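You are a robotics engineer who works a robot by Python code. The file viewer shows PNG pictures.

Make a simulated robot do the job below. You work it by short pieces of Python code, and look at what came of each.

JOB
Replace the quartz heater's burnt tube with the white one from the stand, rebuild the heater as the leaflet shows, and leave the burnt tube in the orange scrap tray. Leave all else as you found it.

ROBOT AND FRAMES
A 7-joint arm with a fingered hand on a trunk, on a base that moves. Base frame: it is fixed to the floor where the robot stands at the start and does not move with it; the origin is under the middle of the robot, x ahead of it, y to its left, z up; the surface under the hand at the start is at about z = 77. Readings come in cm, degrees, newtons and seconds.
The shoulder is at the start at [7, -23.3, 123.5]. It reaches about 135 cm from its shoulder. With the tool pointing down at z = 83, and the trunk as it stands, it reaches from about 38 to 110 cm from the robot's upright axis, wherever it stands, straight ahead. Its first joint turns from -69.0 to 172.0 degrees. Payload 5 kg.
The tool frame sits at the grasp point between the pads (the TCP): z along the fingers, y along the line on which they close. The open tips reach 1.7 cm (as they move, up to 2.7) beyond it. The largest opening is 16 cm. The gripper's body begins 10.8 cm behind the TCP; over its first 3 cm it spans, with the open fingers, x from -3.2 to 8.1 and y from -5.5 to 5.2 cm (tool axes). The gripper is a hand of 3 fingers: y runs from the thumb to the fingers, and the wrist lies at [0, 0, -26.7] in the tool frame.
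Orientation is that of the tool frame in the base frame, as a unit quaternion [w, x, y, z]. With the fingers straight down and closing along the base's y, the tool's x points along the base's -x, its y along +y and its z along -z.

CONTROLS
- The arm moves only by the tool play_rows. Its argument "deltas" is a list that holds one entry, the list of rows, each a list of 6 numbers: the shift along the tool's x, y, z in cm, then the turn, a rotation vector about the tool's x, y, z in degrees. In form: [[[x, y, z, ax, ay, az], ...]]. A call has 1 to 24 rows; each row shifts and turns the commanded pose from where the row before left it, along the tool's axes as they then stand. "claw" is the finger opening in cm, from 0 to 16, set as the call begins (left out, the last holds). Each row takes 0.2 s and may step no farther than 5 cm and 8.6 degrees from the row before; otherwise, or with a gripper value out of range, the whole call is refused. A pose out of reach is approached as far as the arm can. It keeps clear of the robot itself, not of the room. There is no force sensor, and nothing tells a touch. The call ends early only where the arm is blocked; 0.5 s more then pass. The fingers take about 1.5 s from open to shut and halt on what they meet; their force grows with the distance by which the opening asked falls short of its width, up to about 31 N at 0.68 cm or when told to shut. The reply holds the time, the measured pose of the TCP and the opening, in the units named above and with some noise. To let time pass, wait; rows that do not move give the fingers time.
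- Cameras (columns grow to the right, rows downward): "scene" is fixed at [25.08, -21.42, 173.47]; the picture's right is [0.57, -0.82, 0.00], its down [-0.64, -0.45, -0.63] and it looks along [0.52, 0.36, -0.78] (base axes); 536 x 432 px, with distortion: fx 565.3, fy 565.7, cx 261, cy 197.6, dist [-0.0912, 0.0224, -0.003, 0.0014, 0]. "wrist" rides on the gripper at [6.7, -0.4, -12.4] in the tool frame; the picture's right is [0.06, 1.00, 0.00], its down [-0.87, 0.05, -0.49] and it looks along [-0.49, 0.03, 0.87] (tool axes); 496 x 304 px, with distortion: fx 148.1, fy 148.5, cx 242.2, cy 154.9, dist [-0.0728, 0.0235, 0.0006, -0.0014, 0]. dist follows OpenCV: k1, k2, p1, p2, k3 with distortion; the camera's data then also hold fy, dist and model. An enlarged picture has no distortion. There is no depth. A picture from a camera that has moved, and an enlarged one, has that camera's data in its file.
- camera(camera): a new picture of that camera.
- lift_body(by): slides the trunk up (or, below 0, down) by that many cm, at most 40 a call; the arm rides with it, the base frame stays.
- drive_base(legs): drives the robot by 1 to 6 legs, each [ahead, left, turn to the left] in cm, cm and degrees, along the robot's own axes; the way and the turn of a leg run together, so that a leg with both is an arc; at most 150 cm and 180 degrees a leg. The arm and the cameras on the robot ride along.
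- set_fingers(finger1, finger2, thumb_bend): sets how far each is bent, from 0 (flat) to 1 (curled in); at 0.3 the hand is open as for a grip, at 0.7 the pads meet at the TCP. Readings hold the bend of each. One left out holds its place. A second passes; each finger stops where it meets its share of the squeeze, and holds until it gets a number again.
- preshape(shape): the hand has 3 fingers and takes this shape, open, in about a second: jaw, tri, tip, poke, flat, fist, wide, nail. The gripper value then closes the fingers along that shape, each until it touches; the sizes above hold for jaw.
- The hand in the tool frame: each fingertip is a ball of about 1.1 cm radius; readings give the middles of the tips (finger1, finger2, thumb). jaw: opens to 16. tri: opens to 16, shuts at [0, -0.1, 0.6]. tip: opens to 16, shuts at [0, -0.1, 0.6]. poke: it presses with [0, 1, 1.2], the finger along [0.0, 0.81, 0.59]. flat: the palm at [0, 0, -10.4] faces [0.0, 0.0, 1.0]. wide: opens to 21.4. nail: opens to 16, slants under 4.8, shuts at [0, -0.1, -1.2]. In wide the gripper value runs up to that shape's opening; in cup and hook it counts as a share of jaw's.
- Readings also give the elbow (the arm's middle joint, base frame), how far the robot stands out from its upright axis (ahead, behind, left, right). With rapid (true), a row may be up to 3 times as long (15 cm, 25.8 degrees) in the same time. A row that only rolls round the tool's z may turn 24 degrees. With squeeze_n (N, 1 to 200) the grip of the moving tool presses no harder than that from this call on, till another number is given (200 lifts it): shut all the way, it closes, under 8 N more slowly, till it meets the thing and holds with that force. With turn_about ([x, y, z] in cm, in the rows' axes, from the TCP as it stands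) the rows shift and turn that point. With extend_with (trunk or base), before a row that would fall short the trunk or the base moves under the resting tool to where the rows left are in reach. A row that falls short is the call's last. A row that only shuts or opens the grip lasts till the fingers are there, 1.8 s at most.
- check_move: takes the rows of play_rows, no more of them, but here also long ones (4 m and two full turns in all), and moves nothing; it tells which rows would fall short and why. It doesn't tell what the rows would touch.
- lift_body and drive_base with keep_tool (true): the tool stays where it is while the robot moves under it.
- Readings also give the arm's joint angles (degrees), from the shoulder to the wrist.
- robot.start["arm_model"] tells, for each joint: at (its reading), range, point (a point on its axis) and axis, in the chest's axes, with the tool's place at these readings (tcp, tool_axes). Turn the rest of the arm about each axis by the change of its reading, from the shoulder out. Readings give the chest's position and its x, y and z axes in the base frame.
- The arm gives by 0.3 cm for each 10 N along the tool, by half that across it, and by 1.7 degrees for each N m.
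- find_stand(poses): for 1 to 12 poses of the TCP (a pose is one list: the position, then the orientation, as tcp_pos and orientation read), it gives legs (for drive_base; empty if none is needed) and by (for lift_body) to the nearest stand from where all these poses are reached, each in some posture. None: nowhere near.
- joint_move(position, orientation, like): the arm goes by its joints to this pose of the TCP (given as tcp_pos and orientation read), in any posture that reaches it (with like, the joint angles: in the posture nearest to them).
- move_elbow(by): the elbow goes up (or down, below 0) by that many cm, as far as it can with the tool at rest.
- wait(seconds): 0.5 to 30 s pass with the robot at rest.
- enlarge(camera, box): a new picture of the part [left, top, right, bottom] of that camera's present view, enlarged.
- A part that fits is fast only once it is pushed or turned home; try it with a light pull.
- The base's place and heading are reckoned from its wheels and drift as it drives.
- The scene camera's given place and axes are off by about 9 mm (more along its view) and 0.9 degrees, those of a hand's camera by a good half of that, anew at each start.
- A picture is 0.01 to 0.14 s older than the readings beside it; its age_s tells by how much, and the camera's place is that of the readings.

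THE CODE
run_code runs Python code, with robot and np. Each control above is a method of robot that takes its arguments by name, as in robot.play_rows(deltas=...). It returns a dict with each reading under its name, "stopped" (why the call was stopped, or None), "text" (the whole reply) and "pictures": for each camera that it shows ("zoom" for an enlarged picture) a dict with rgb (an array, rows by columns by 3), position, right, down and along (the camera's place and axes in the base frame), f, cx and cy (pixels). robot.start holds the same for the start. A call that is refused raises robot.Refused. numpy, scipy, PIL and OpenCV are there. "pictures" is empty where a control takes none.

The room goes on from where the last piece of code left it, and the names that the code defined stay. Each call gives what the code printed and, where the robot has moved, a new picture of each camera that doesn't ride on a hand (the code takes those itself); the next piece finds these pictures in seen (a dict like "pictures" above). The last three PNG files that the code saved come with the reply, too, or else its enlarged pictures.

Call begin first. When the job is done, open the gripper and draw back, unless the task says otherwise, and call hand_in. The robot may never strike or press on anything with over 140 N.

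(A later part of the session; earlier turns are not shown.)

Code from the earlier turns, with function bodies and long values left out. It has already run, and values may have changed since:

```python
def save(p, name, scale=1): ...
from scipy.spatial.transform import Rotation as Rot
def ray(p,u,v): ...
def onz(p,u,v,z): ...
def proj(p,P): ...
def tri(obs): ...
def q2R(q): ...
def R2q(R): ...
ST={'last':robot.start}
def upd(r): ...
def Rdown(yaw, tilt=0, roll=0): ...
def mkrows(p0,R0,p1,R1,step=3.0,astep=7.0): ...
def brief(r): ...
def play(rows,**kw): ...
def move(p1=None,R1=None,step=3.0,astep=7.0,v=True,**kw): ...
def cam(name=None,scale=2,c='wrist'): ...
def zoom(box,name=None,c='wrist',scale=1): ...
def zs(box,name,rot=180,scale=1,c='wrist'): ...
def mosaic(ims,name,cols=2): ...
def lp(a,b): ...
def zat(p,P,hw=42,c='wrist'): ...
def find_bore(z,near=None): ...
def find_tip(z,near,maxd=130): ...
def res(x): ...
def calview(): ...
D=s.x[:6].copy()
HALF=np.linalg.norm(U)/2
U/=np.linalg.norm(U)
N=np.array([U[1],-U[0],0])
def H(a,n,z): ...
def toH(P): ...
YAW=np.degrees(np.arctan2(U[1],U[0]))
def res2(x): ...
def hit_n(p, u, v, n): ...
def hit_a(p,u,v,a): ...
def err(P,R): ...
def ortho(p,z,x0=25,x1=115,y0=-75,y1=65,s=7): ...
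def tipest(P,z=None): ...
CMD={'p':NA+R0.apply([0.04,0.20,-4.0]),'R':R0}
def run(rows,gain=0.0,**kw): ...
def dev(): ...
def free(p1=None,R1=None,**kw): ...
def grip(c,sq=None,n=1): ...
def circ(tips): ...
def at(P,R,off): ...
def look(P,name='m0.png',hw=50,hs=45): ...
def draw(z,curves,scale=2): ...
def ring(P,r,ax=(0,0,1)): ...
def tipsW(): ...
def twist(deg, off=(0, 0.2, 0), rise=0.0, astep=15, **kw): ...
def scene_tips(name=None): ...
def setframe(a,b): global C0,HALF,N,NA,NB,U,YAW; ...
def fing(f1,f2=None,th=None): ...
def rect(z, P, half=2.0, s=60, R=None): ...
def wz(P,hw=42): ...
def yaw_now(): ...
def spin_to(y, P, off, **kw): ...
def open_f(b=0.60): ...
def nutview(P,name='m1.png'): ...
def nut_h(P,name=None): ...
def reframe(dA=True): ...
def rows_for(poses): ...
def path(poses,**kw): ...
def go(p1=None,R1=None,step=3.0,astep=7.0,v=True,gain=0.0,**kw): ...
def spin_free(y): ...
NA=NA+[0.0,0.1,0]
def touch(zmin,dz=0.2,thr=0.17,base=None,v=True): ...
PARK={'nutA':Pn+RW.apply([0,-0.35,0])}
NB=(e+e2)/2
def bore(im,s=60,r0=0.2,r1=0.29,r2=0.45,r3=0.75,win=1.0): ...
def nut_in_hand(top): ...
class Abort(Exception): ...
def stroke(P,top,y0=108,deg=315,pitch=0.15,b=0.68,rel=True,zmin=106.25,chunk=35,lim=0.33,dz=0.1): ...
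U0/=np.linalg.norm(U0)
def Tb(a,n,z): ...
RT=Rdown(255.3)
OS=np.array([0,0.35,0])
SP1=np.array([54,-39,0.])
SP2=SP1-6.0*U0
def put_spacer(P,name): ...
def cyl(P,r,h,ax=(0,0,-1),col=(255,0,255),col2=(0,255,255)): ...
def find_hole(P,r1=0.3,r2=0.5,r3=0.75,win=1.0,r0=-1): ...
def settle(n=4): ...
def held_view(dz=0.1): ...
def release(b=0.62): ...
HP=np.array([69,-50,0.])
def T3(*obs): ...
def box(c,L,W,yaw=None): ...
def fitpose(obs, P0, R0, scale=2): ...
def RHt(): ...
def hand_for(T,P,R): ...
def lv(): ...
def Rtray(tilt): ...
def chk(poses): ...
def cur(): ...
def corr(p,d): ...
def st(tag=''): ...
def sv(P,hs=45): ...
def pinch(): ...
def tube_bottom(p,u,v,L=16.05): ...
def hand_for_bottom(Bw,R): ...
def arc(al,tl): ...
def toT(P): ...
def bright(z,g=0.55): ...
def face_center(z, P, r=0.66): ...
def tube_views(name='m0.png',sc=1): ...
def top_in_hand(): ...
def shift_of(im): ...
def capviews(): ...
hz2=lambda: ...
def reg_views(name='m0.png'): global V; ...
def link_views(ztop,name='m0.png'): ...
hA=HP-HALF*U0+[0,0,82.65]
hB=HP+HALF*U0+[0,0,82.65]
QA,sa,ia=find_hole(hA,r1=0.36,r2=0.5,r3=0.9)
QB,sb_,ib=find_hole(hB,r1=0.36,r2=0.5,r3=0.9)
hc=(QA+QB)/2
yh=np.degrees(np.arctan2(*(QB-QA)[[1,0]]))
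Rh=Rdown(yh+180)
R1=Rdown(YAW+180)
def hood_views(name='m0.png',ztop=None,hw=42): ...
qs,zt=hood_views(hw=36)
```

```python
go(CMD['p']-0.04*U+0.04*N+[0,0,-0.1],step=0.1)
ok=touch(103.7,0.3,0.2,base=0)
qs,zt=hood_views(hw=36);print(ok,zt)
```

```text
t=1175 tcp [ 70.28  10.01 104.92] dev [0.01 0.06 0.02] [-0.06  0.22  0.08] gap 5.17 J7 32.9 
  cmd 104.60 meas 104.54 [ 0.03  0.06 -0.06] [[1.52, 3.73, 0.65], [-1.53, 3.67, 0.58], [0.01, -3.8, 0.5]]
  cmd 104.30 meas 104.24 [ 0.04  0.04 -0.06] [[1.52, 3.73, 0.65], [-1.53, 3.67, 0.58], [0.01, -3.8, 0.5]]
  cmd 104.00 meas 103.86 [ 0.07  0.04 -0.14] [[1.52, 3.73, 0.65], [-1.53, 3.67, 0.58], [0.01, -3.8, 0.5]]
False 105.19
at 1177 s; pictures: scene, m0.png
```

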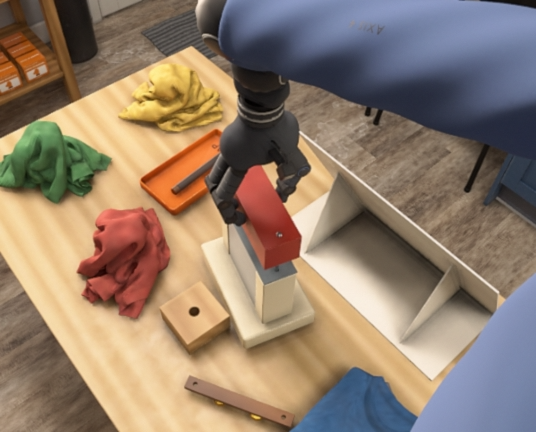

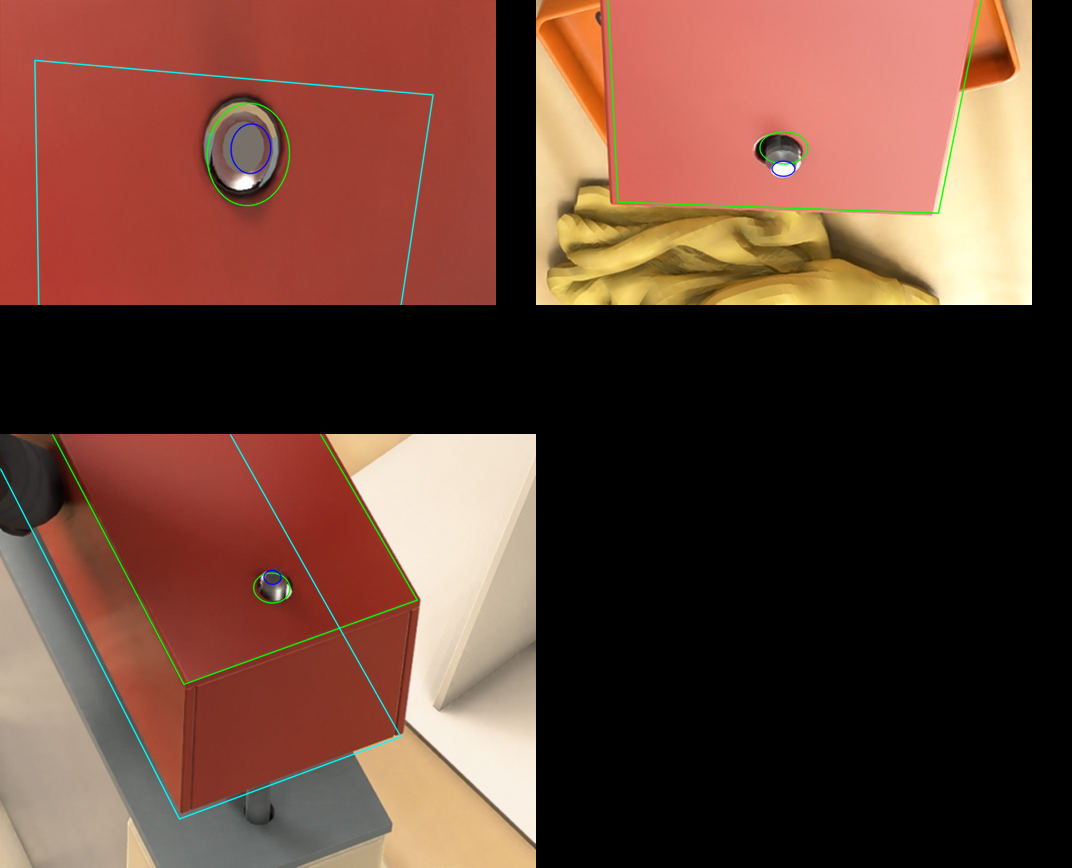

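```python
go([CMD['p'][0],CMD['p'][1],100.3],step=0.3)
print(touch(99.1,0.2,0.15,base=0))
grip(7.0);grip(8.5)
free(H(0,0,111),step=2)
p=corr(cam(),D);zA=corr(zat(p,NA),D);zB=corr(zat(p,NB),D)
free([60,-28,111],RT)
sA=sv(H(-HALF,0,99),50)
cs=[(box(H(0,0,100.93),18.76,5.76),(0,255,0)),(box(H(0,0,95.3),18.76,5.76),(0,255,255)),(ring(NA,0.19),(0,0,255)),(ring(NB,0.19),(0,0,255))]
mosaic([draw(q,cs,1) for q in (zA,zB,sA)],'m0.png')
```

```text
t=1180 tcp [ 70.31   9.93 100.28] dev [ 0.05 -0.03 -0.02] [-0.06  0.22  0.08] gap 5.21 J7 33.8 
  cmd 100.10 meas 100.11 [0.04 0.   0.01] [[1.52, 3.73, 0.65], [-1.53, 3.67, 0.58], [0.01, -3.8, 0.5]]
  cmd 99.90 meas 99.87 [ 0.03 -0.01 -0.03] [[1.52, 3.73, 0.65], [-1.53, 3.67, 0.58], [0.01, -3.8, 0.5]]
  cmd 99.70 meas 99.71 [0.07 0.08 0.01] [[1.52, 3.73, 0.65], [-1.53, 3.67, 0.58], [0.01, -3.8, 0.5]]
  cmd 99.50 meas 99.67 [0.06 0.06 0.17] [[1.52, 3.73, 0.65], [-1.53, 3.67, 0.58], [0.01, -3.8, 0.5]]
True
grip 7.0 gap 6.96 tips [[1.5, 4.52, 0.62], [-1.56, 4.51, 0.67], [0.02, -4.77, 0.5]] dev [ 0.07  0.05 -0.05]
grip 8.5 gap 8.44 tips [[1.5, 5.15, 0.6], [-1.47, 5.3, 0.55], [-0.01, -5.29, 0.54]] dev [ 0.07  0.04 -0.05]
 t=1185 tcp [ 70.36  10.07 110.86] dev [ 0.   -0.02 -0.12] [-0.05  0.19  0.07] gap 8.5 J7 31.0 
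 t=1189 tcp [ 60.02 -27.98 110.84] dev [ 0.02  0.02 -0.13] [ 0.1  -0.27  0.  ] gap 8.5 J7 -3.1
at 1189 s; pictures: scene, m0.png
```

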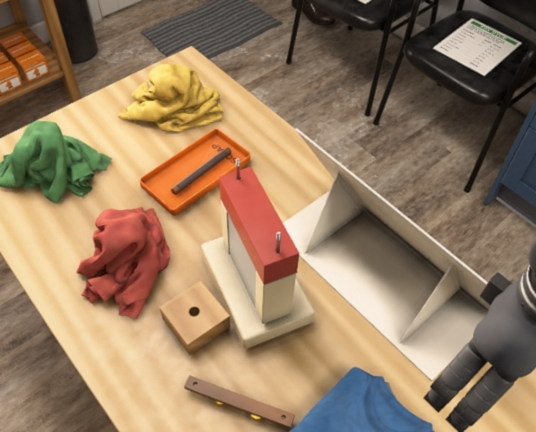

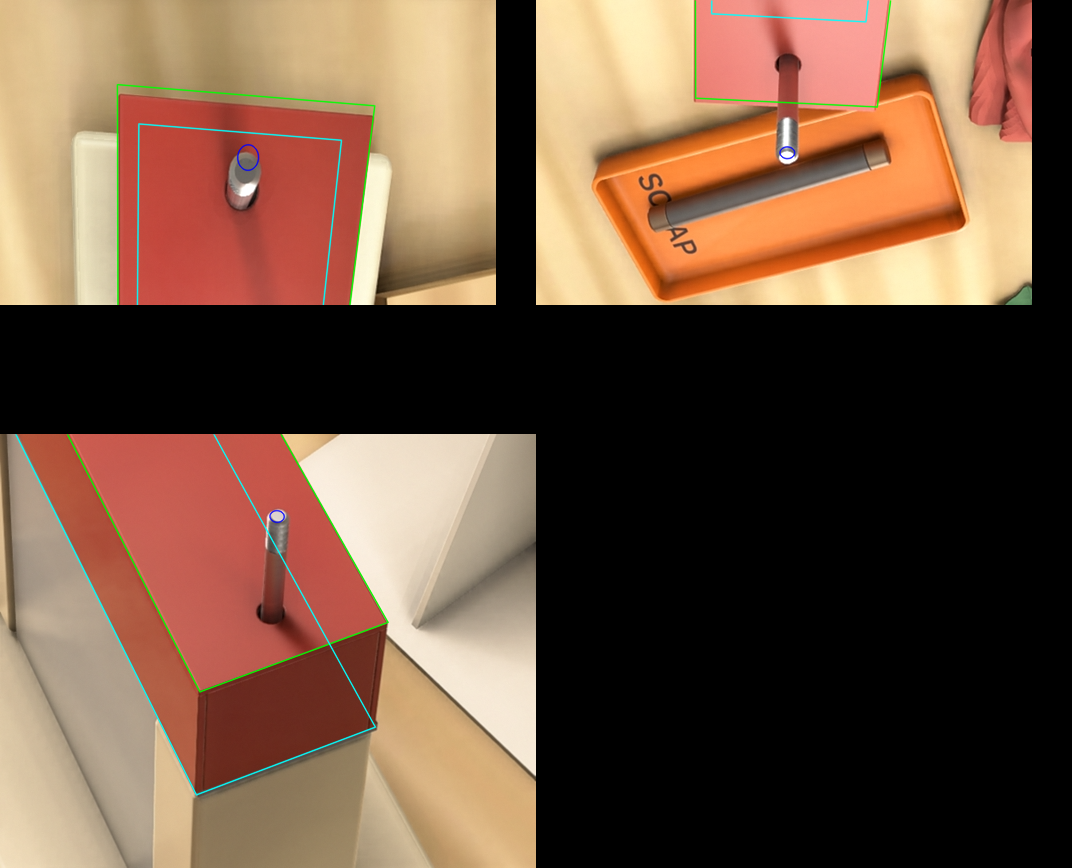

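```python
def top_center(P,rad=0.86):
    # centre of a dark ring-shaped top face against a bright table
    return find_hole(P,r1=0.33,r2=0.52,r3=0.76)
def pick_spacer(P):
    P=np.r_[P[:2],79.22];ims=[]
    free(at(P+[0,0,12],RT,OS),RT,claw=3.6,squeeze_n=9,v=False)
    free(at(P+[0,0,3],RT,OS),RT,v=False)
    Q,sco,im=top_center(P);ims.append(im);print(Q,sco)
    go(at(Q+[0,0,0.5],RT,OS),step=0.8,v=False)
    Q,sco,im=top_center(Q);ims.append(im);off=RT.inv().apply(Q-cur()[0]);print(Q,sco,off)
    go(CMD['p']+RT.apply([(off[0]-0.04)*0.8,(off[1]-0.28)*0.8,0]),v=False)
    go([CMD['p'][0],CMD['p'][1],79.12],step=0.3)
    fing(0.67,0.67,0.665);fing(0.69,0.69,0.687);settle();ims.append(held_view(0.1))
    go(CMD['p']+[0,0,1.5],step=0.3);ims.append(held_view(0.1))
    return ims
def hover_small(P,zt=109.0):
    R1=Rdown(YAW+180)
    free([CMD['p'][0],CMD['p'][1],111],step=2,v=False)
    free([64,-8,111],Rdown(248),step=2,v=False)
    free(at([P[0],P[1],111],R1,OS),R1,step=2,v=False)
    free(at([P[0],P[1],zt],R1,OS),R1,step=1)
def spacer_views(P,name='m0.png',sc=2):
    p,R=cur();ct=np.r_[P[:2],p[2]+0.1]
    z1=wz(ct-[0,0,1.5],30);s1=sv(ct-[0,0,2],30)
    cs=cyl(ct,0.86,2.3)+[(ring(P,0.19),(0,0,255)),(ring(np.r_[P[:2],100.93],0.41),(0,255,0))]
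    mosaic([draw(z1,cs,sc),draw(s1,cs,sc)],name,1 if sc==2 else 2);return z1,s1
ims=pick_spacer(SP1);mosaic(ims,'m1.png',4)
hover_small(NA)
z1,s1=spacer_views(NA)
```

```text
[ 54.14 -39.05  79.22] 0.6666008830070496
[ 54.28 -39.04  79.22] 0.7151156067848206 [-0.06  0.25  0.53]
 t=1196 tcp [ 54.54 -38.98  79.12] dev [ 0.02  0.1  -0.  ] [-0.05 -0.16  0.  ] gap 3.57 J7 -14.7 
fing [0.67, 0.67, 0.66] [[1.49, 1.62, 0.67], [-1.49, 1.66, 0.66], [-0.05, -2.02, 0.41]] gap 2.54 dev [ 0.04  0.1  -0.  ] (array([-0.02,  0.11]), np.float64(1.0334894800047394))
fing [0.69, 0.69, 0.69] [[1.53, 1.3, 0.63], [-1.57, 1.25, 0.63], [-0.07, -1.63, 0.46]] gap 1.73 dev [ 0.04  0.1  -0.  ] (array([-0.  ,  0.24]), np.float64(0.7665943839988418))
settled [[1.46, 1.2, 0.52], [-1.45, 1.15, 0.62], [-0.03, -1.72, 0.41]] [0.7, 0.7, 0.67] [ 0.04  0.1  -0.  ]
 t=1201 tcp [ 54.56 -39.08  80.59] dev [ 0.04 -0.   -0.03] [ 0.11 -0.18  0.  ] gap 1.75 J7 -14.3 
 t=1211 tcp [ 66.53   3.33 108.98] dev [-0.06  0.05 -0.01] [ 0.05 -0.04  0.13] gap 1.74 J7 33.7
at 1211 s; pictures: scene, m1.png, m0.png
```

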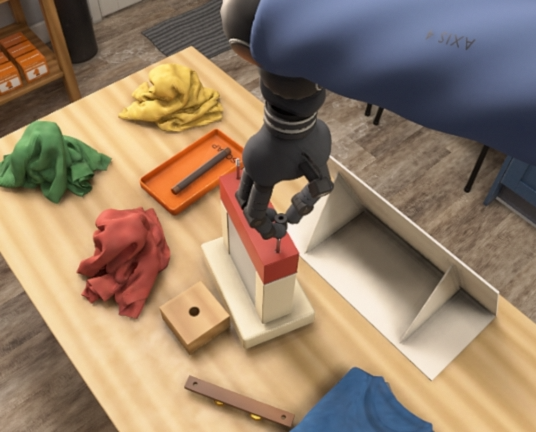

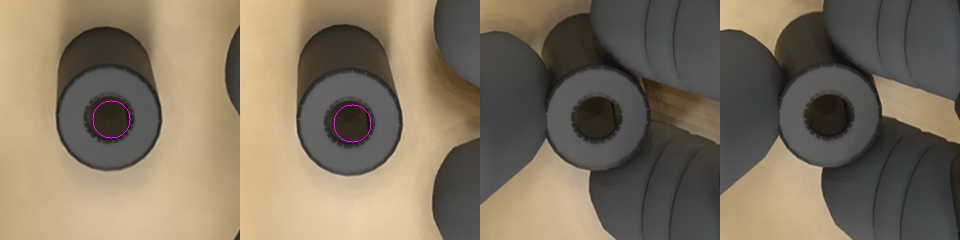

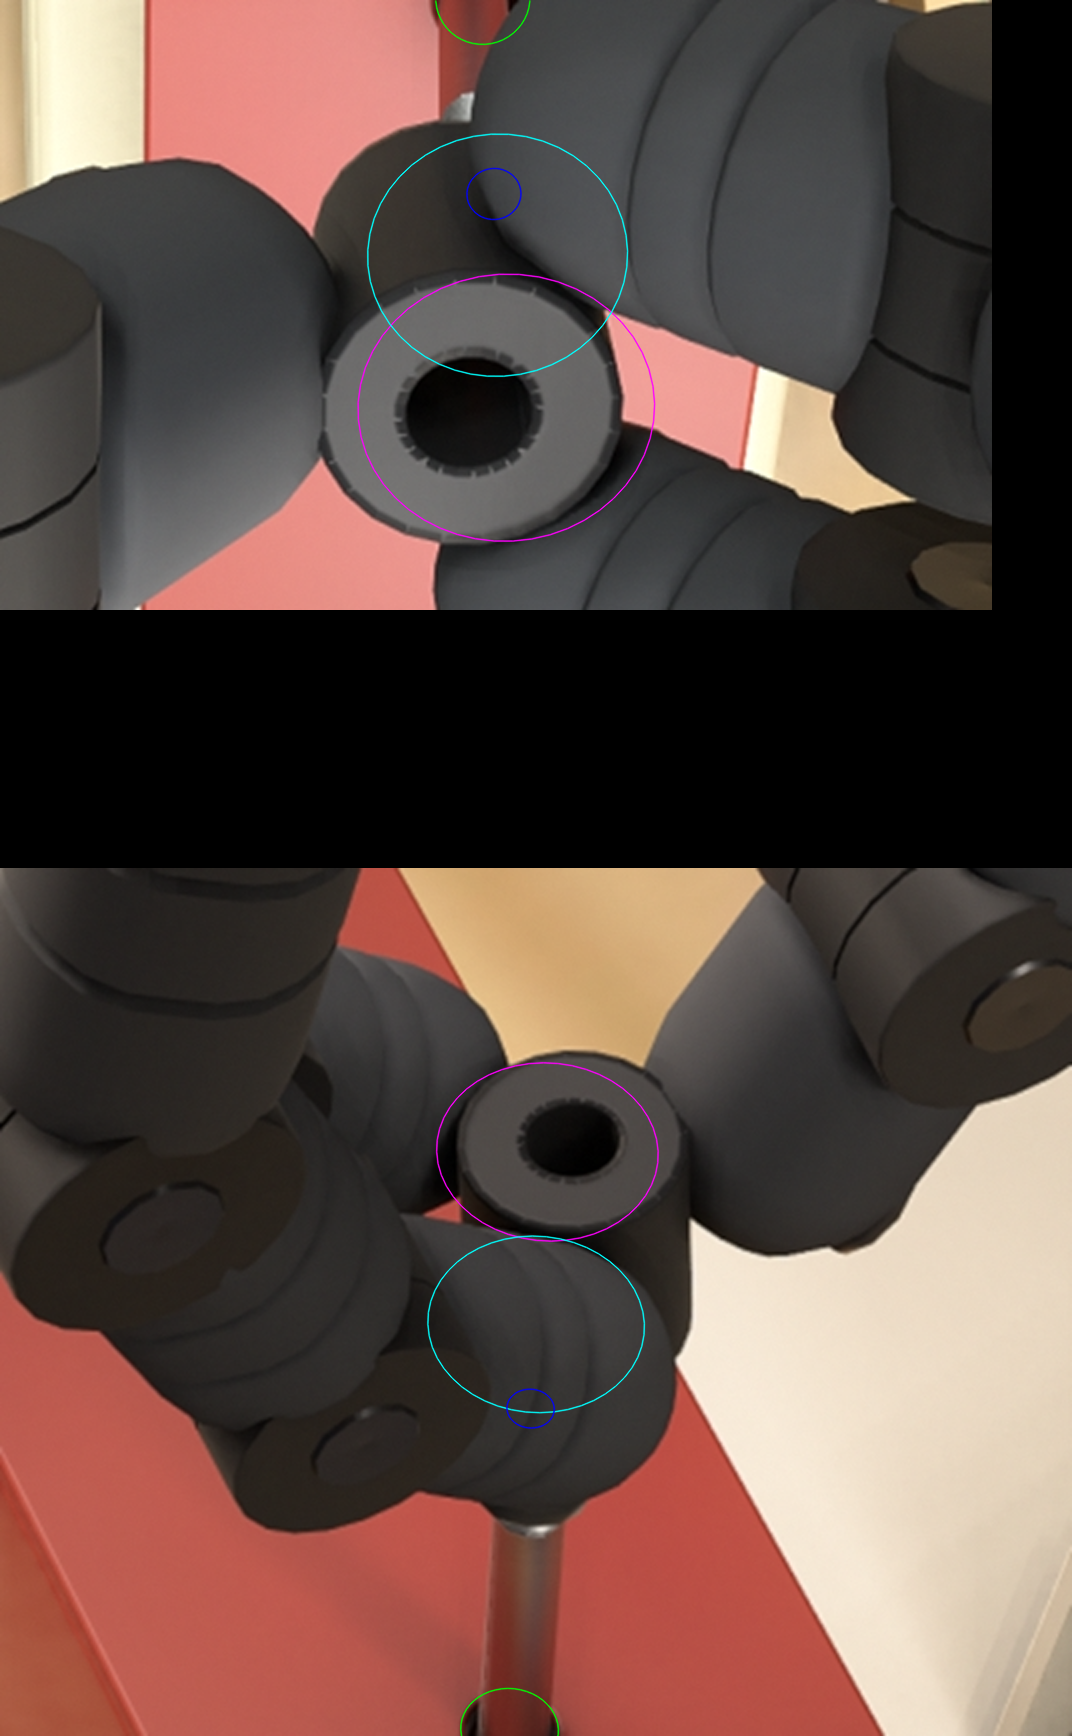

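```python
def px2(u,v): return (u+0.5)/2-0.5,(v+0.5)/2-0.5
def align_small(z1,s1,wt,stp,wb,P,hgt=2.3,clear=0.25,frac=1.0):
    top,e=T3((z1,*wt),(s1,*stp));bot=onz(z1,*px2(*wb),top[2]-hgt);print('top',toH(top),e,'bot',toH(bot))
    ax=(bot-top)/np.linalg.norm(bot-top);rv=np.cross(ax,[0,0,-1])*frac;print('tilt',np.degrees(rv))
    bt=CMD['R'].inv().apply(bot-CMD['p']);Rn=Rot.from_rotvec(rv)*CMD['R']
    go(at(P+[0,0,clear],Rn,bt),Rn,step=0.3,astep=1.0);return bt
bt=align_small(z1,s1,(468,411),(572,1140-868),(445,244),NA)
def spacer_views2(P,bt,name='m0.png'):
    zb=(CMD['p']+CMD['R'].apply(bt))[2];ct=np.r_[P[:2],zb+2.3]
    z1=wz(ct-[0,0,2],36);s1=sv(ct-[0,0,2],36)
    cs=cyl(ct,0.86,2.3)+[(ring(P,0.19),(0,0,255)),(ring(np.r_[P[:2],100.93],0.41),(0,255,0))]
    return [draw(z1,cs,1),draw(s1,cs,1)]
mosaic(spacer_views2(NA,bt),'m0.png')
```

```text
top [ -7.78   0.22 109.09] [0.0, 0.0] bot [ -7.87   0.35 106.79]
tilt [3.61 1.65 0.  ]
 t=1212 tcp [ 66.48   3.45 108.08] dev [0.09 0.05 0.02] [-0.06  0.27 -0.32] gap 1.74 J7 34.0
at 1212 s; pictures: scene, m0.png
```

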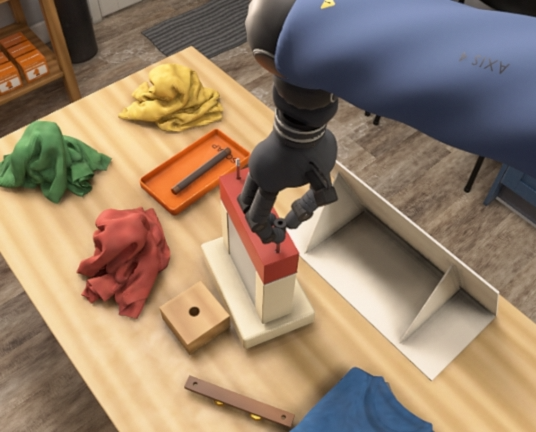

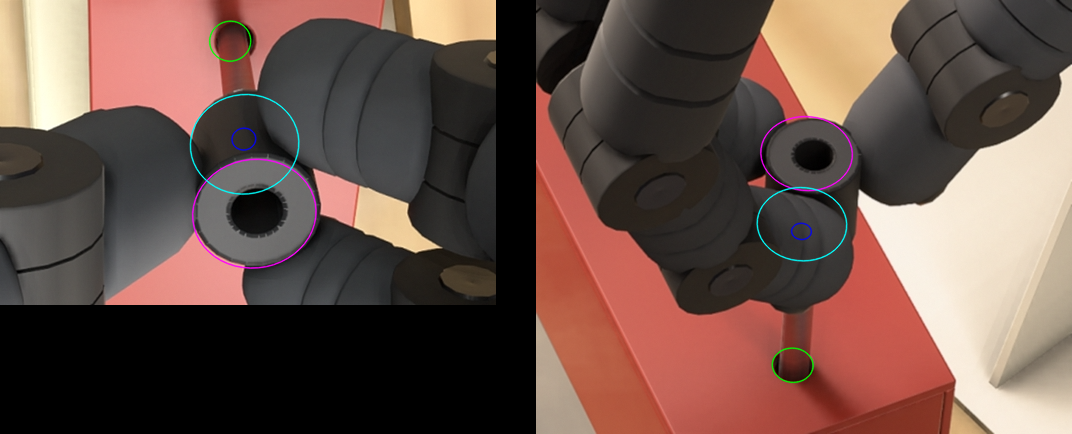

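```python
import inspect
st()
print(CMD, bt, NA, NB)
```

```text
t=1212 tcp [ 66.48   3.45 108.08] dev [0.09 0.05 0.02] [-0.06  0.27 -0.32] gap 1.74 J7 34.0 
{'p': array([ 66.39,   3.4 , 108.06]), 'R': Rotation.from_matrix(array([[-0.52, -0.85, -0.03],
                            [-0.85,  0.52,  0.06],
                            [-0.04,  0.06, -1.  ]]))} [ 0.09 -0.02  2.2 ] [ 66.3    3.45 105.61] [ 74.43  16.74 105.61]
at 1212 s; pictures: none, as the robot has not moved
```

```python
go(CMD['p']-0.06*N,step=0.3)
ims=spacer_views2(NA,bt)
for k in range(2):
    go(CMD['p']-[0,0,0.25],step=0.1)
    print(ST['last']['fingertips'])
    ims+=spacer_views2(NA,bt)
mosaic(ims,'m0.png',2)
```

```text
t=1213 tcp [ 66.46   3.43 108.09] dev [0.12 0.   0.03] [-0.06  0.27 -0.32] gap 1.74 J7 34.0 
 t=1214 tcp [ 66.32   3.44 107.68] dev [-0.02  0.01 -0.13] [ 0.1   0.22 -0.33] gap 1.74 J7 34.1 
[[1.53, 1.06, 0.47], [-1.45, 1.15, 0.62], [-0.03, -1.72, 0.41]]
 t=1214 tcp [ 66.33   3.48 107.43] dev [-0.    0.05 -0.13] [ 0.1   0.22 -0.33] gap 1.74 J7 34.1 
[[1.53, 1.06, 0.47], [-1.45, 1.15, 0.62], [-0.03, -1.72, 0.41]]
at 1215 s; pictures: scene, m0.png
```

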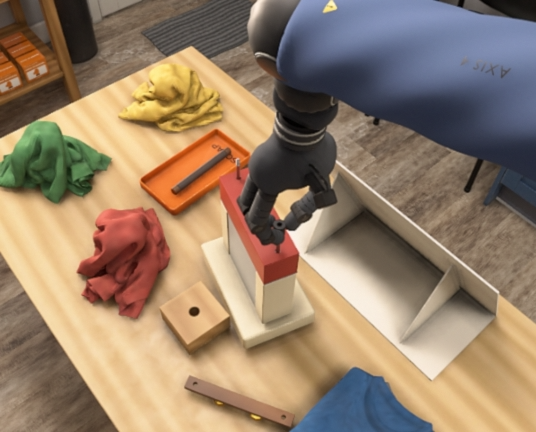

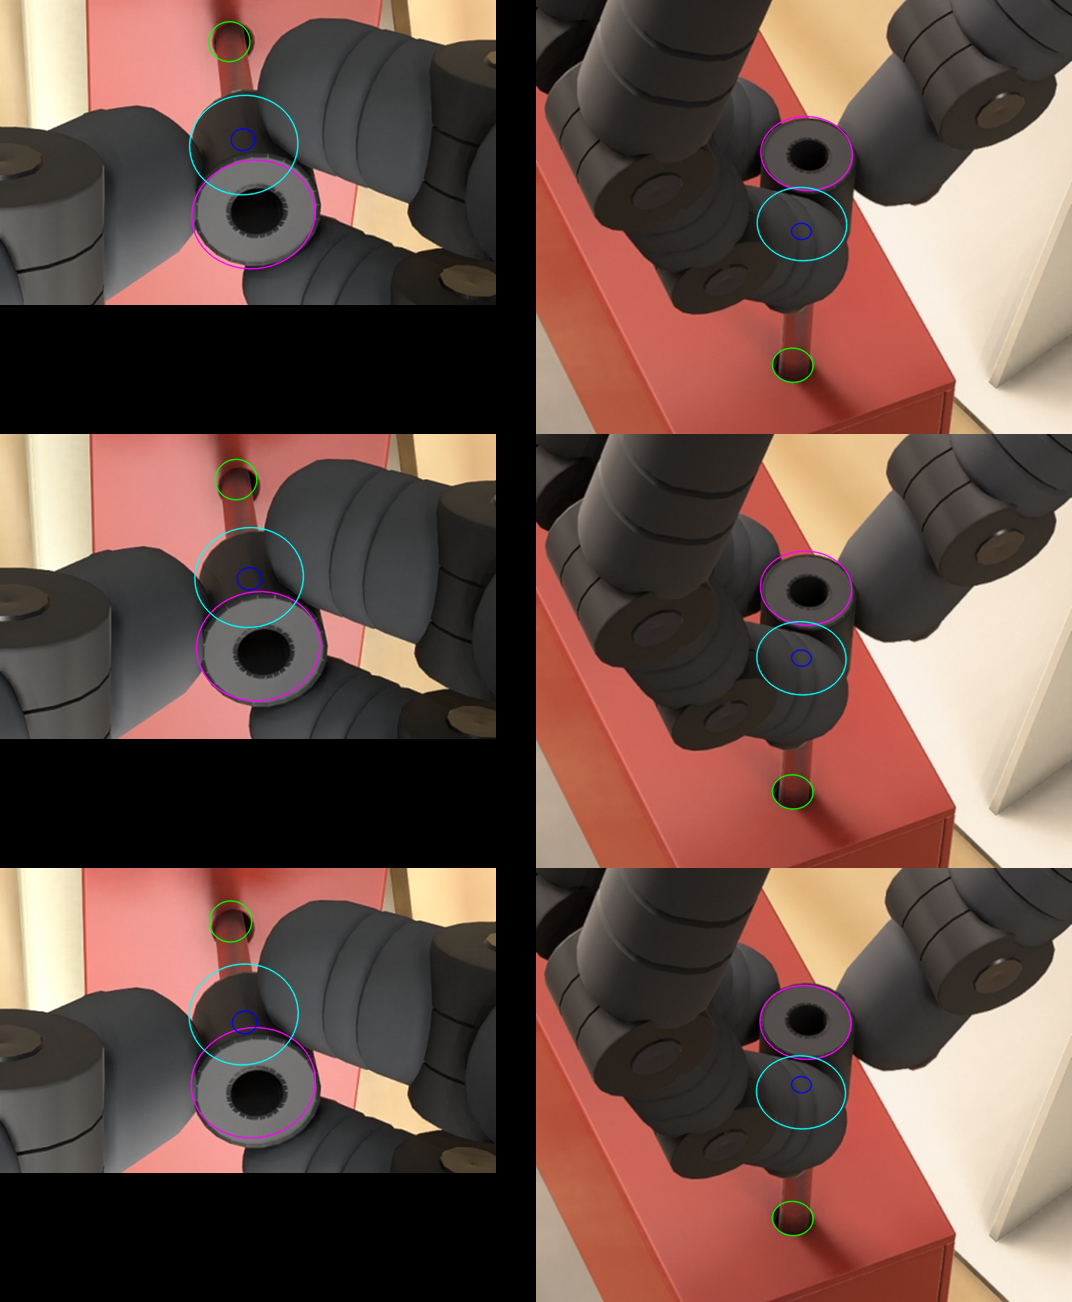

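```python
ims=[held_view(0.1)]
for k in range(3):
    go(CMD['p']-[0,0,0.25],step=0.1)
    print(ST['last']['fingertips'])
    ims.append(held_view(0.1))
mosaic(ims,'m0.png',2)
```

```text
t=1215 tcp [ 66.39   3.44 107.27] dev [ 0.06  0.01 -0.04] [-0.    0.17 -0.33] gap 1.7 J7 34.4 
[[1.53, 1.06, 0.47], [-1.45, 1.15, 0.62], [-0.03, -1.72, 0.41]]
 t=1216 tcp [ 66.32   3.38 107.14] dev [-0.   -0.06  0.08] [-0.    0.17 -0.33] gap 1.7 J7 34.4 
[[1.53, 1.06, 0.47], [-1.45, 1.15, 0.62], [-0.03, -1.72, 0.41]]
 t=1217 tcp [ 66.33   3.47 106.83] dev [0.01 0.03 0.02] [-0.    0.17 -0.33] gap 1.7 J7 34.5 
[[1.53, 1.06, 0.47], [-1.45, 1.15, 0.62], [-0.03, -1.72, 0.41]]
at 1217 s; pictures: scene, m0.png
```

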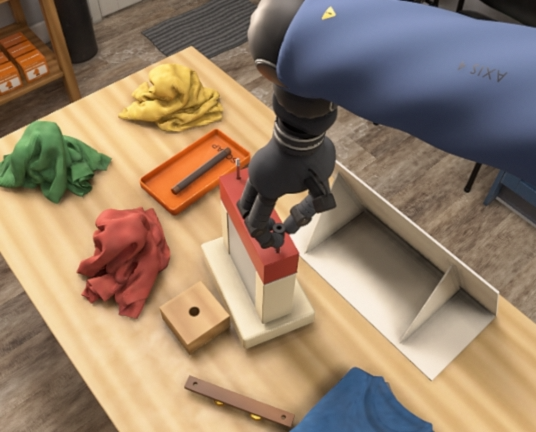

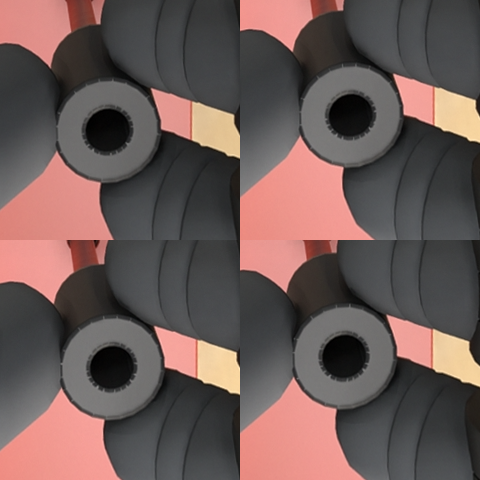

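```python
ims=[]
go([CMD['p'][0],CMD['p'][1],105.2],step=0.25);ims.append(held_view(0.1))
go([CMD['p'][0],CMD['p'][1],103.45],step=0.25);ims.append(held_view(0.1))
print(ST['last']['fingertips'])
release(0.62);st()
ims.append(held_view(0.1))
go(CMD['p']+[0,0,1.5],step=0.3);ims.append(held_view(0.1))
mosaic(ims,'m0.png',2)
mosaic([np.array(wz(NA-[0,0,3],50)['rgb']),np.array(sv(NA-[0,0,3],40)['rgb'])],'m1.png',2)
```

```text
t=1218 tcp [ 66.33   3.43 105.22] dev [ 0.01 -0.01  0.02] [-0.    0.17 -0.33] gap 1.69 J7 34.7 
 t=1220 tcp [ 66.35   3.48 103.39] dev [ 0.03  0.04 -0.06] [ 0.04  0.32 -0.22] gap 1.69 J7 34.9 
[[1.53, 1.06, 0.47], [-1.45, 1.15, 0.62], [-0.03, -1.72, 0.41]]
 t=1222 tcp [ 66.34   3.47 103.41] dev [ 0.02  0.03 -0.04] [-0.16  0.21 -0.32] gap 4.06 J7 34.9 
 t=1224 tcp [ 66.37   3.38 104.94] dev [ 0.05 -0.06 -0.02] [-0.16  0.21 -0.32] gap 4.06 J7 34.6
at 1224 s; pictures: scene, m0.png, m1.png
```

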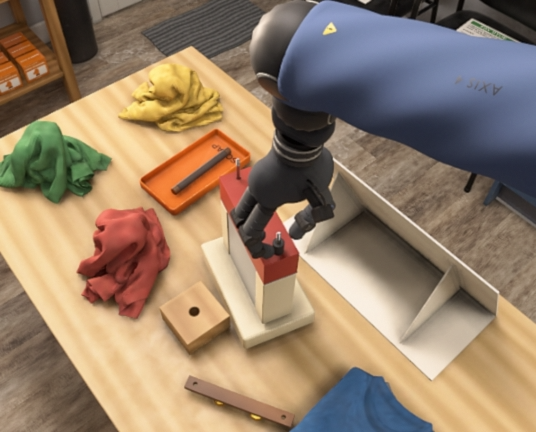

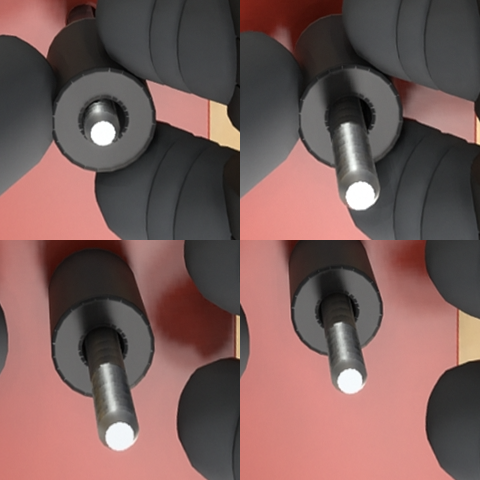

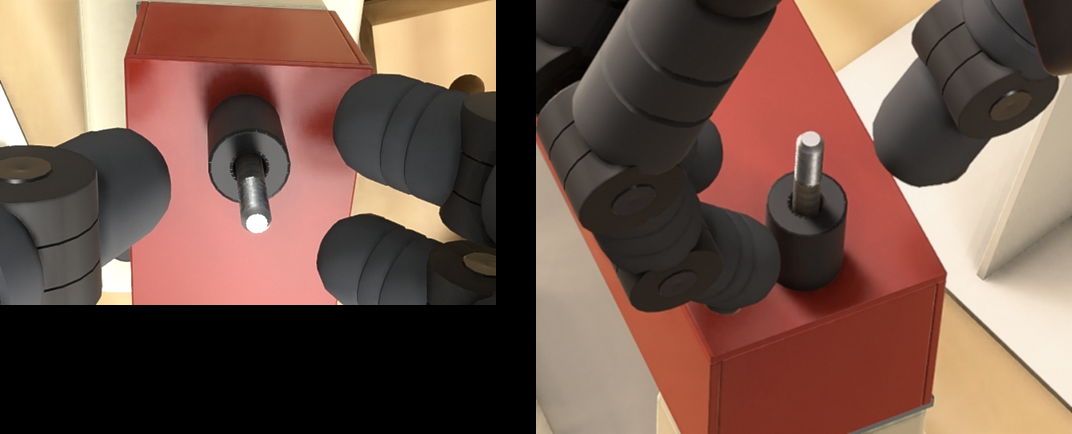

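```python
go([CMD['p'][0],CMD['p'][1],111],step=1.5)
print(SP2, PARK)
free([64,-8,111],Rdown(248),step=3,v=False)
free([56,-30,105],RT,step=3,v=False)
free(at(np.r_[SP2[:2],91.2],RT,OS),RT,claw=3.6,squeeze_n=9)
z=wz(np.r_[SP2[:2],78.2],50)
mosaic([draw(z,cyl(np.r_[SP2[:2],79.3],0.86,2.3),2)],'m0.png',1)
```

```text
t=1225 tcp [ 66.29   3.45 110.96] dev [-0.03  0.01 -0.04] [-0.    0.17 -0.33] gap 4.06 J7 33.3 
[ 52.48 -44.8    0.  ] {'nutA': array([51.04, -4.  , 79.03]), 'nutB': array([49.53,  2.29, 79.  ]), 'handle': (array([50.24, -0.65, 79.6 ]), Rotation.from_matrix(array([[ 0.23, -0.97, -0.  ],
                            [-0.97, -0.23, -0.  ],
                            [ 0.  ,  0.  , -1.  ]]))), 'hood': (array([ 69. , -50. ,  81.2]), Rotation.from_matrix(array([[-0.25, -0.97, -0.  ],
                            [-0.97,  0.25, -0.  ],
                            [ 0.  ,  0.  , -1.  ]]))), 'link': (array([ 53.66, -42.5 ,  79.99]), Rotation.from_matrix(array([[ 0.22, -0.96, -0.14],
                            [-0.97, -0.23,  0.04],
                            [-0.08,  0.13, -0.99]]))), 'cap': array([59.83, -5.45, 79.1 ])}
 t=1231 tcp [ 52.6  -44.92  91.2 ] dev [-0.18 -0.02 -0.  ] [ 0.05  0.03 -0.13] gap 3.65 J7 -19.3
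at 1231 s; pictures: scene, m0.png
```

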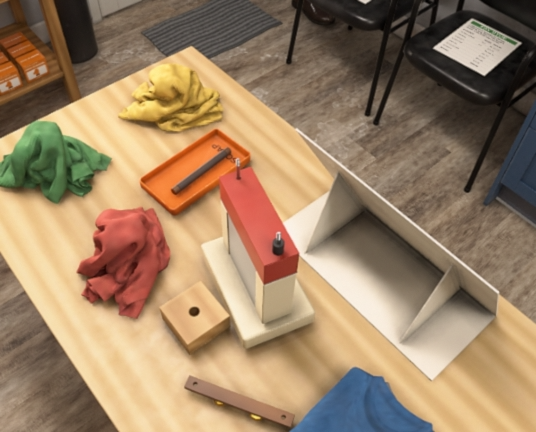

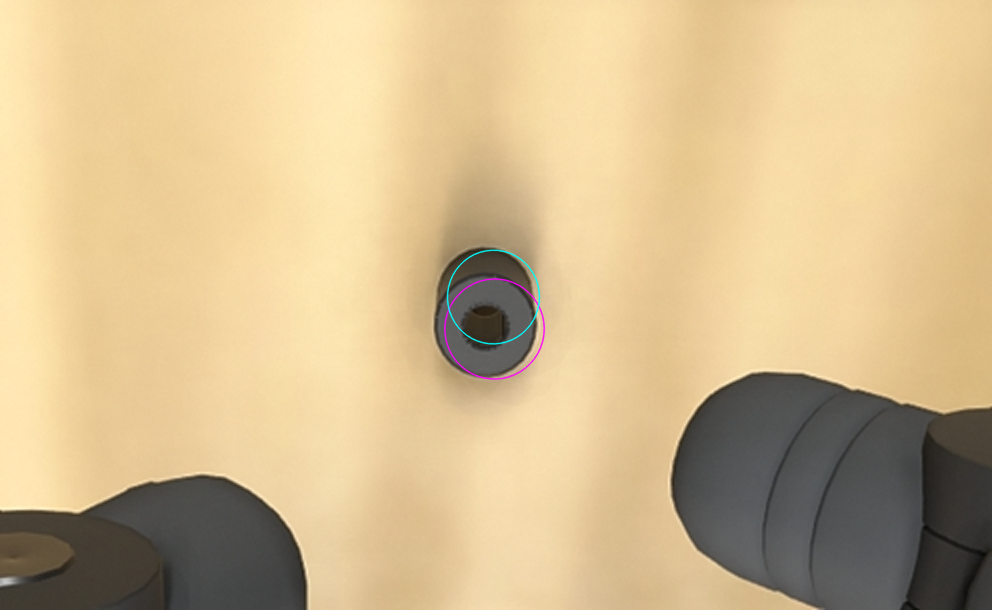

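```python
ims=pick_spacer(SP2+np.array([0.13,-0.08,0]))
mosaic(ims,'m0.png',2)
```

```text
[ 52.56 -44.79  79.22] 0.6114192008972168
[ 52.76 -44.8   79.22] 0.6544581651687622 [-0.04 -0.04  0.71]
 t=1235 tcp [ 53.05 -44.86  79.08] dev [-0.12  0.01 -0.04] [-0.18 -0.02 -0.18] gap 3.69 J7 -22.1 
fing [0.66, 0.66, 0.66] [[1.51, 1.92, 0.67], [-1.53, 1.81, 0.57], [0.0, -2.03, 0.49]] gap 2.68 dev [-0.12  0.02 -0.01] (array([0.05, 0.21]), np.float64(1.1451647216910255))
fing [0.69, 0.69, 0.69] [[1.48, 1.25, 0.68], [-1.5, 1.2, 0.74], [-0.03, -1.58, 0.65]] gap 1.75 dev [-0.12 -0.18  0.01] (array([0.01, 0.22]), np.float64(0.69853784089176))
settled [[1.48, 1.12, 0.59], [-1.46, 1.19, 0.6], [0.04, -1.65, 0.37]] [0.7, 0.69, 0.66] [-0.12 -0.18 -0.02]
 t=1240 tcp [ 53.18 -44.96  80.6 ] dev [ 0.01 -0.09 -0.02] [-0.02 -0.04 -0.18] gap 1.74 J7 -21.8
at 1240 s; pictures: scene, m0.png
```

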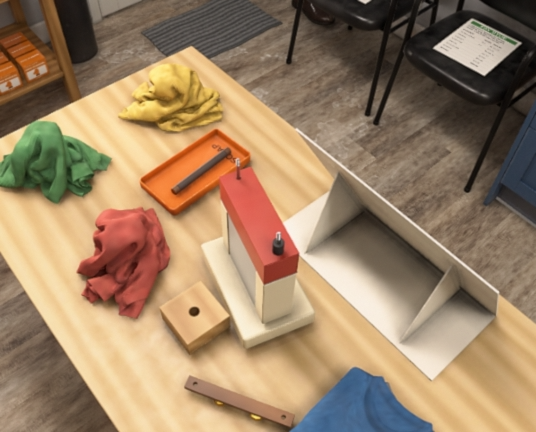

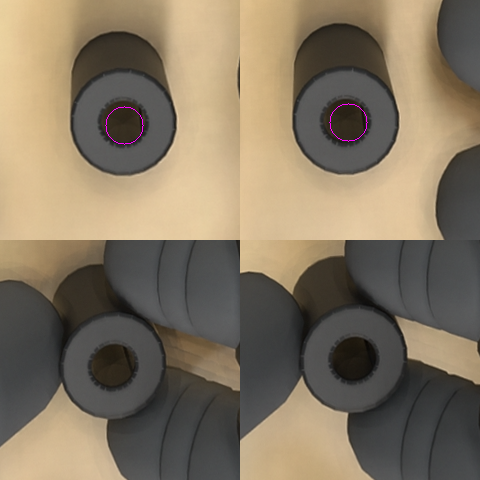

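```python
hover_small(NB)
z1,s1=spacer_views(NB)
```

```text
t=1253 tcp [ 74.76  16.51 109.01] dev [ 0.03 -0.04  0.01] [-0.05 -0.08  0.1 ] gap 1.76 J7 29.2
at 1253 s; pictures: scene, m0.png
```

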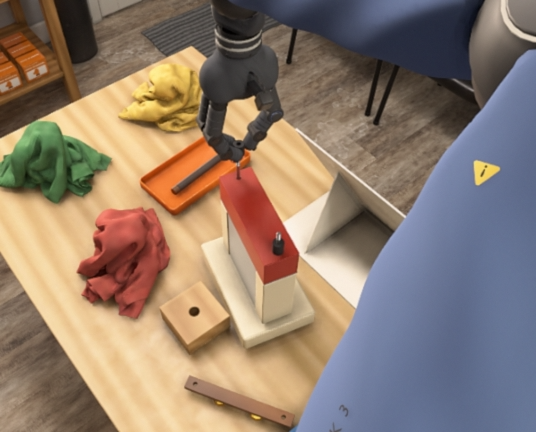

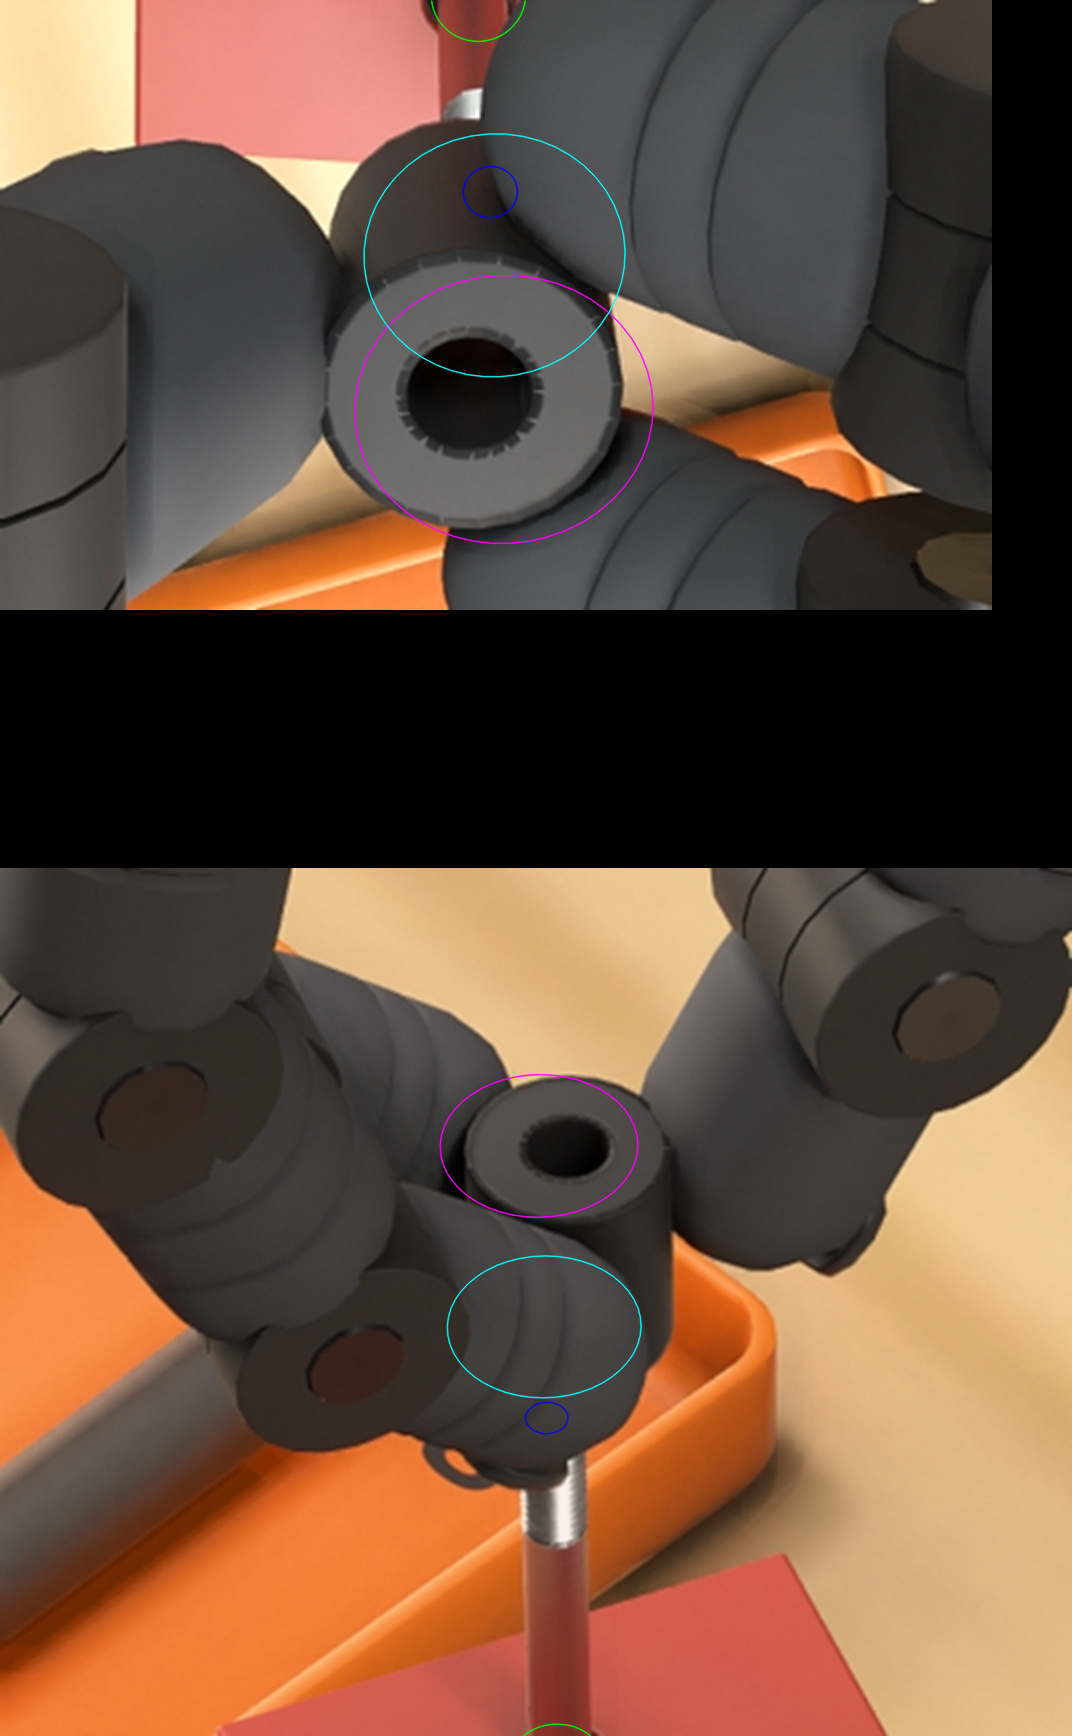

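```python
bt=align_small(z1,s1,(472,392),(567,280),(461,240),NB,clear=0.35)
ims=spacer_views2(NB,bt)
mosaic(ims,'m0.png',2)
print(bt)
```

```text
top [  7.64   0.2  109.14] [0.01, 0.01] bot [  7.66   0.23 106.84]
tilt [-0.05  0.85  0.  ]
 t=1254 tcp [ 74.6   16.68 108.03] dev [-0.03 -0.1  -0.09] [ 0.23 -0.16 -0.  ] gap 1.76 J7 29.2 
[0.12 0.13 2.17]
at 1254 s; pictures: scene, m0.png
```

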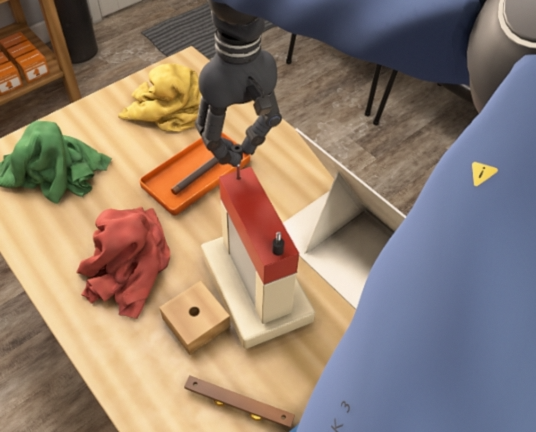

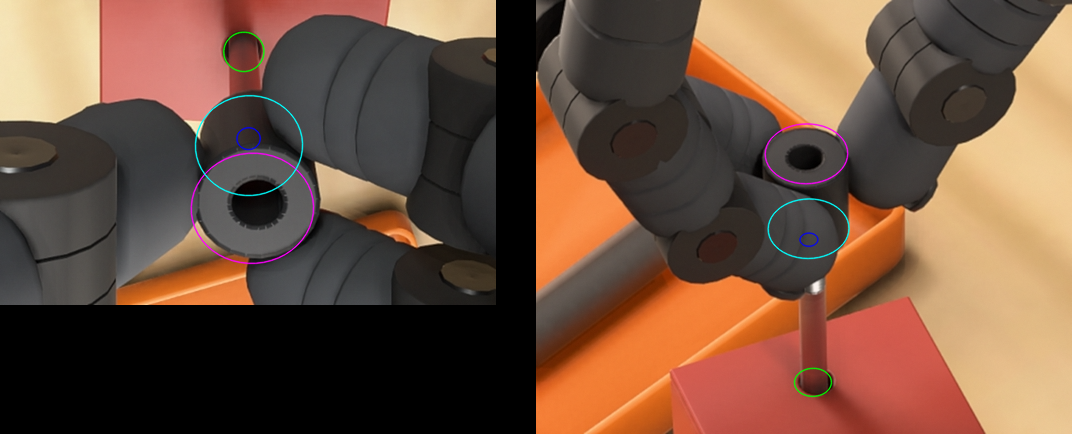

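```python
ims=[held_view(0.1)]
for k in range(3):
    go(CMD['p']-[0,0,0.3],step=0.1)
    print(ST['last']['fingertips'])
    ims.append(held_view(0.1))
mosaic(ims,'m0.png',2)
```

```text
t=1255 tcp [ 74.64  16.77 107.8 ] dev [ 0.01 -0.01 -0.02] [0.   0.24 0.1 ] gap 1.76 J7 29.0 
[[1.53, 1.31, 0.76], [-1.55, 1.3, 0.7], [-0.08, -1.61, 0.6]]
 t=1256 tcp [ 74.5   16.81 107.56] dev [-0.12  0.03  0.04] [0.   0.24 0.1 ] gap 1.76 J7 29.0 
[[1.53, 1.31, 0.76], [-1.55, 1.3, 0.7], [-0.08, -1.61, 0.6]]
 t=1257 tcp [ 74.64  16.79 107.23] dev [0.02 0.01 0.01] [0.   0.24 0.1 ] gap 1.76 J7 29.1 
[[1.53, 1.31, 0.76], [-1.55, 1.3, 0.7], [-0.08, -1.61, 0.6]]
at 1257 s; pictures: scene, m0.png
```

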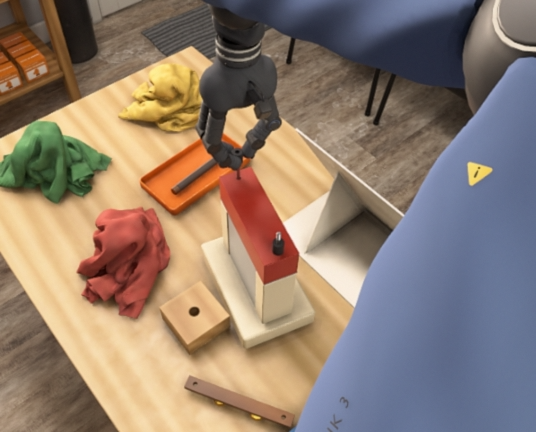

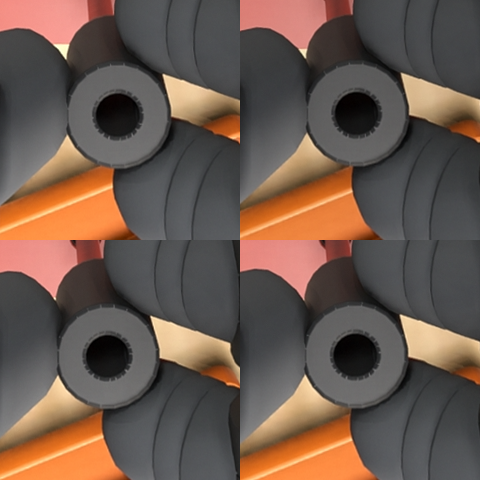

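```python
ims=[]
go([CMD['p'][0],CMD['p'][1],105.2],step=0.25);ims.append(held_view(0.1))
go([CMD['p'][0],CMD['p'][1],103.4],step=0.25);ims.append(held_view(0.1))
print(ST['last']['fingertips'])
release(0.62);st()
ims.append(held_view(0.1))
go(CMD['p']+[0,0,1.5],step=0.3);ims.append(held_view(0.1))
mosaic(ims,'m0.png',2)
go(CMD['p']+[0,0,4],step=0.8)
mosaic([np.array(wz(NB-[0,0,3],50)['rgb']),np.array(sv(NB-[0,0,3],40)['rgb'])],'m1.png',2)
```

```text
t=1259 tcp [ 74.53  16.84 105.14] dev [-0.08  0.06 -0.06] [0.   0.24 0.1 ] gap 1.77 J7 30.0 
 t=1261 tcp [ 74.51  16.76 103.48] dev [-0.1  -0.03  0.08] [0.   0.24 0.1 ] gap 1.77 J7 30.5 
[[1.53, 1.31, 0.76], [-1.55, 1.3, 0.7], [-0.08, -1.61, 0.6]]
 t=1263 tcp [ 74.52  16.77 103.47] dev [-0.09 -0.02  0.07] [0.   0.24 0.1 ] gap 4.11 J7 30.5 
 t=1264 tcp [ 74.64  16.77 105.04] dev [ 0.03 -0.02  0.14] [0.   0.24 0.1 ] gap 4.12 J7 29.9 
 t=1266 tcp [ 74.6   16.8  108.92] dev [-0.01  0.01  0.02] [0.   0.24 0.1 ] gap 4.12 J7 28.7 
at 1266 s; pictures: scene, m0.png, m1.png
```

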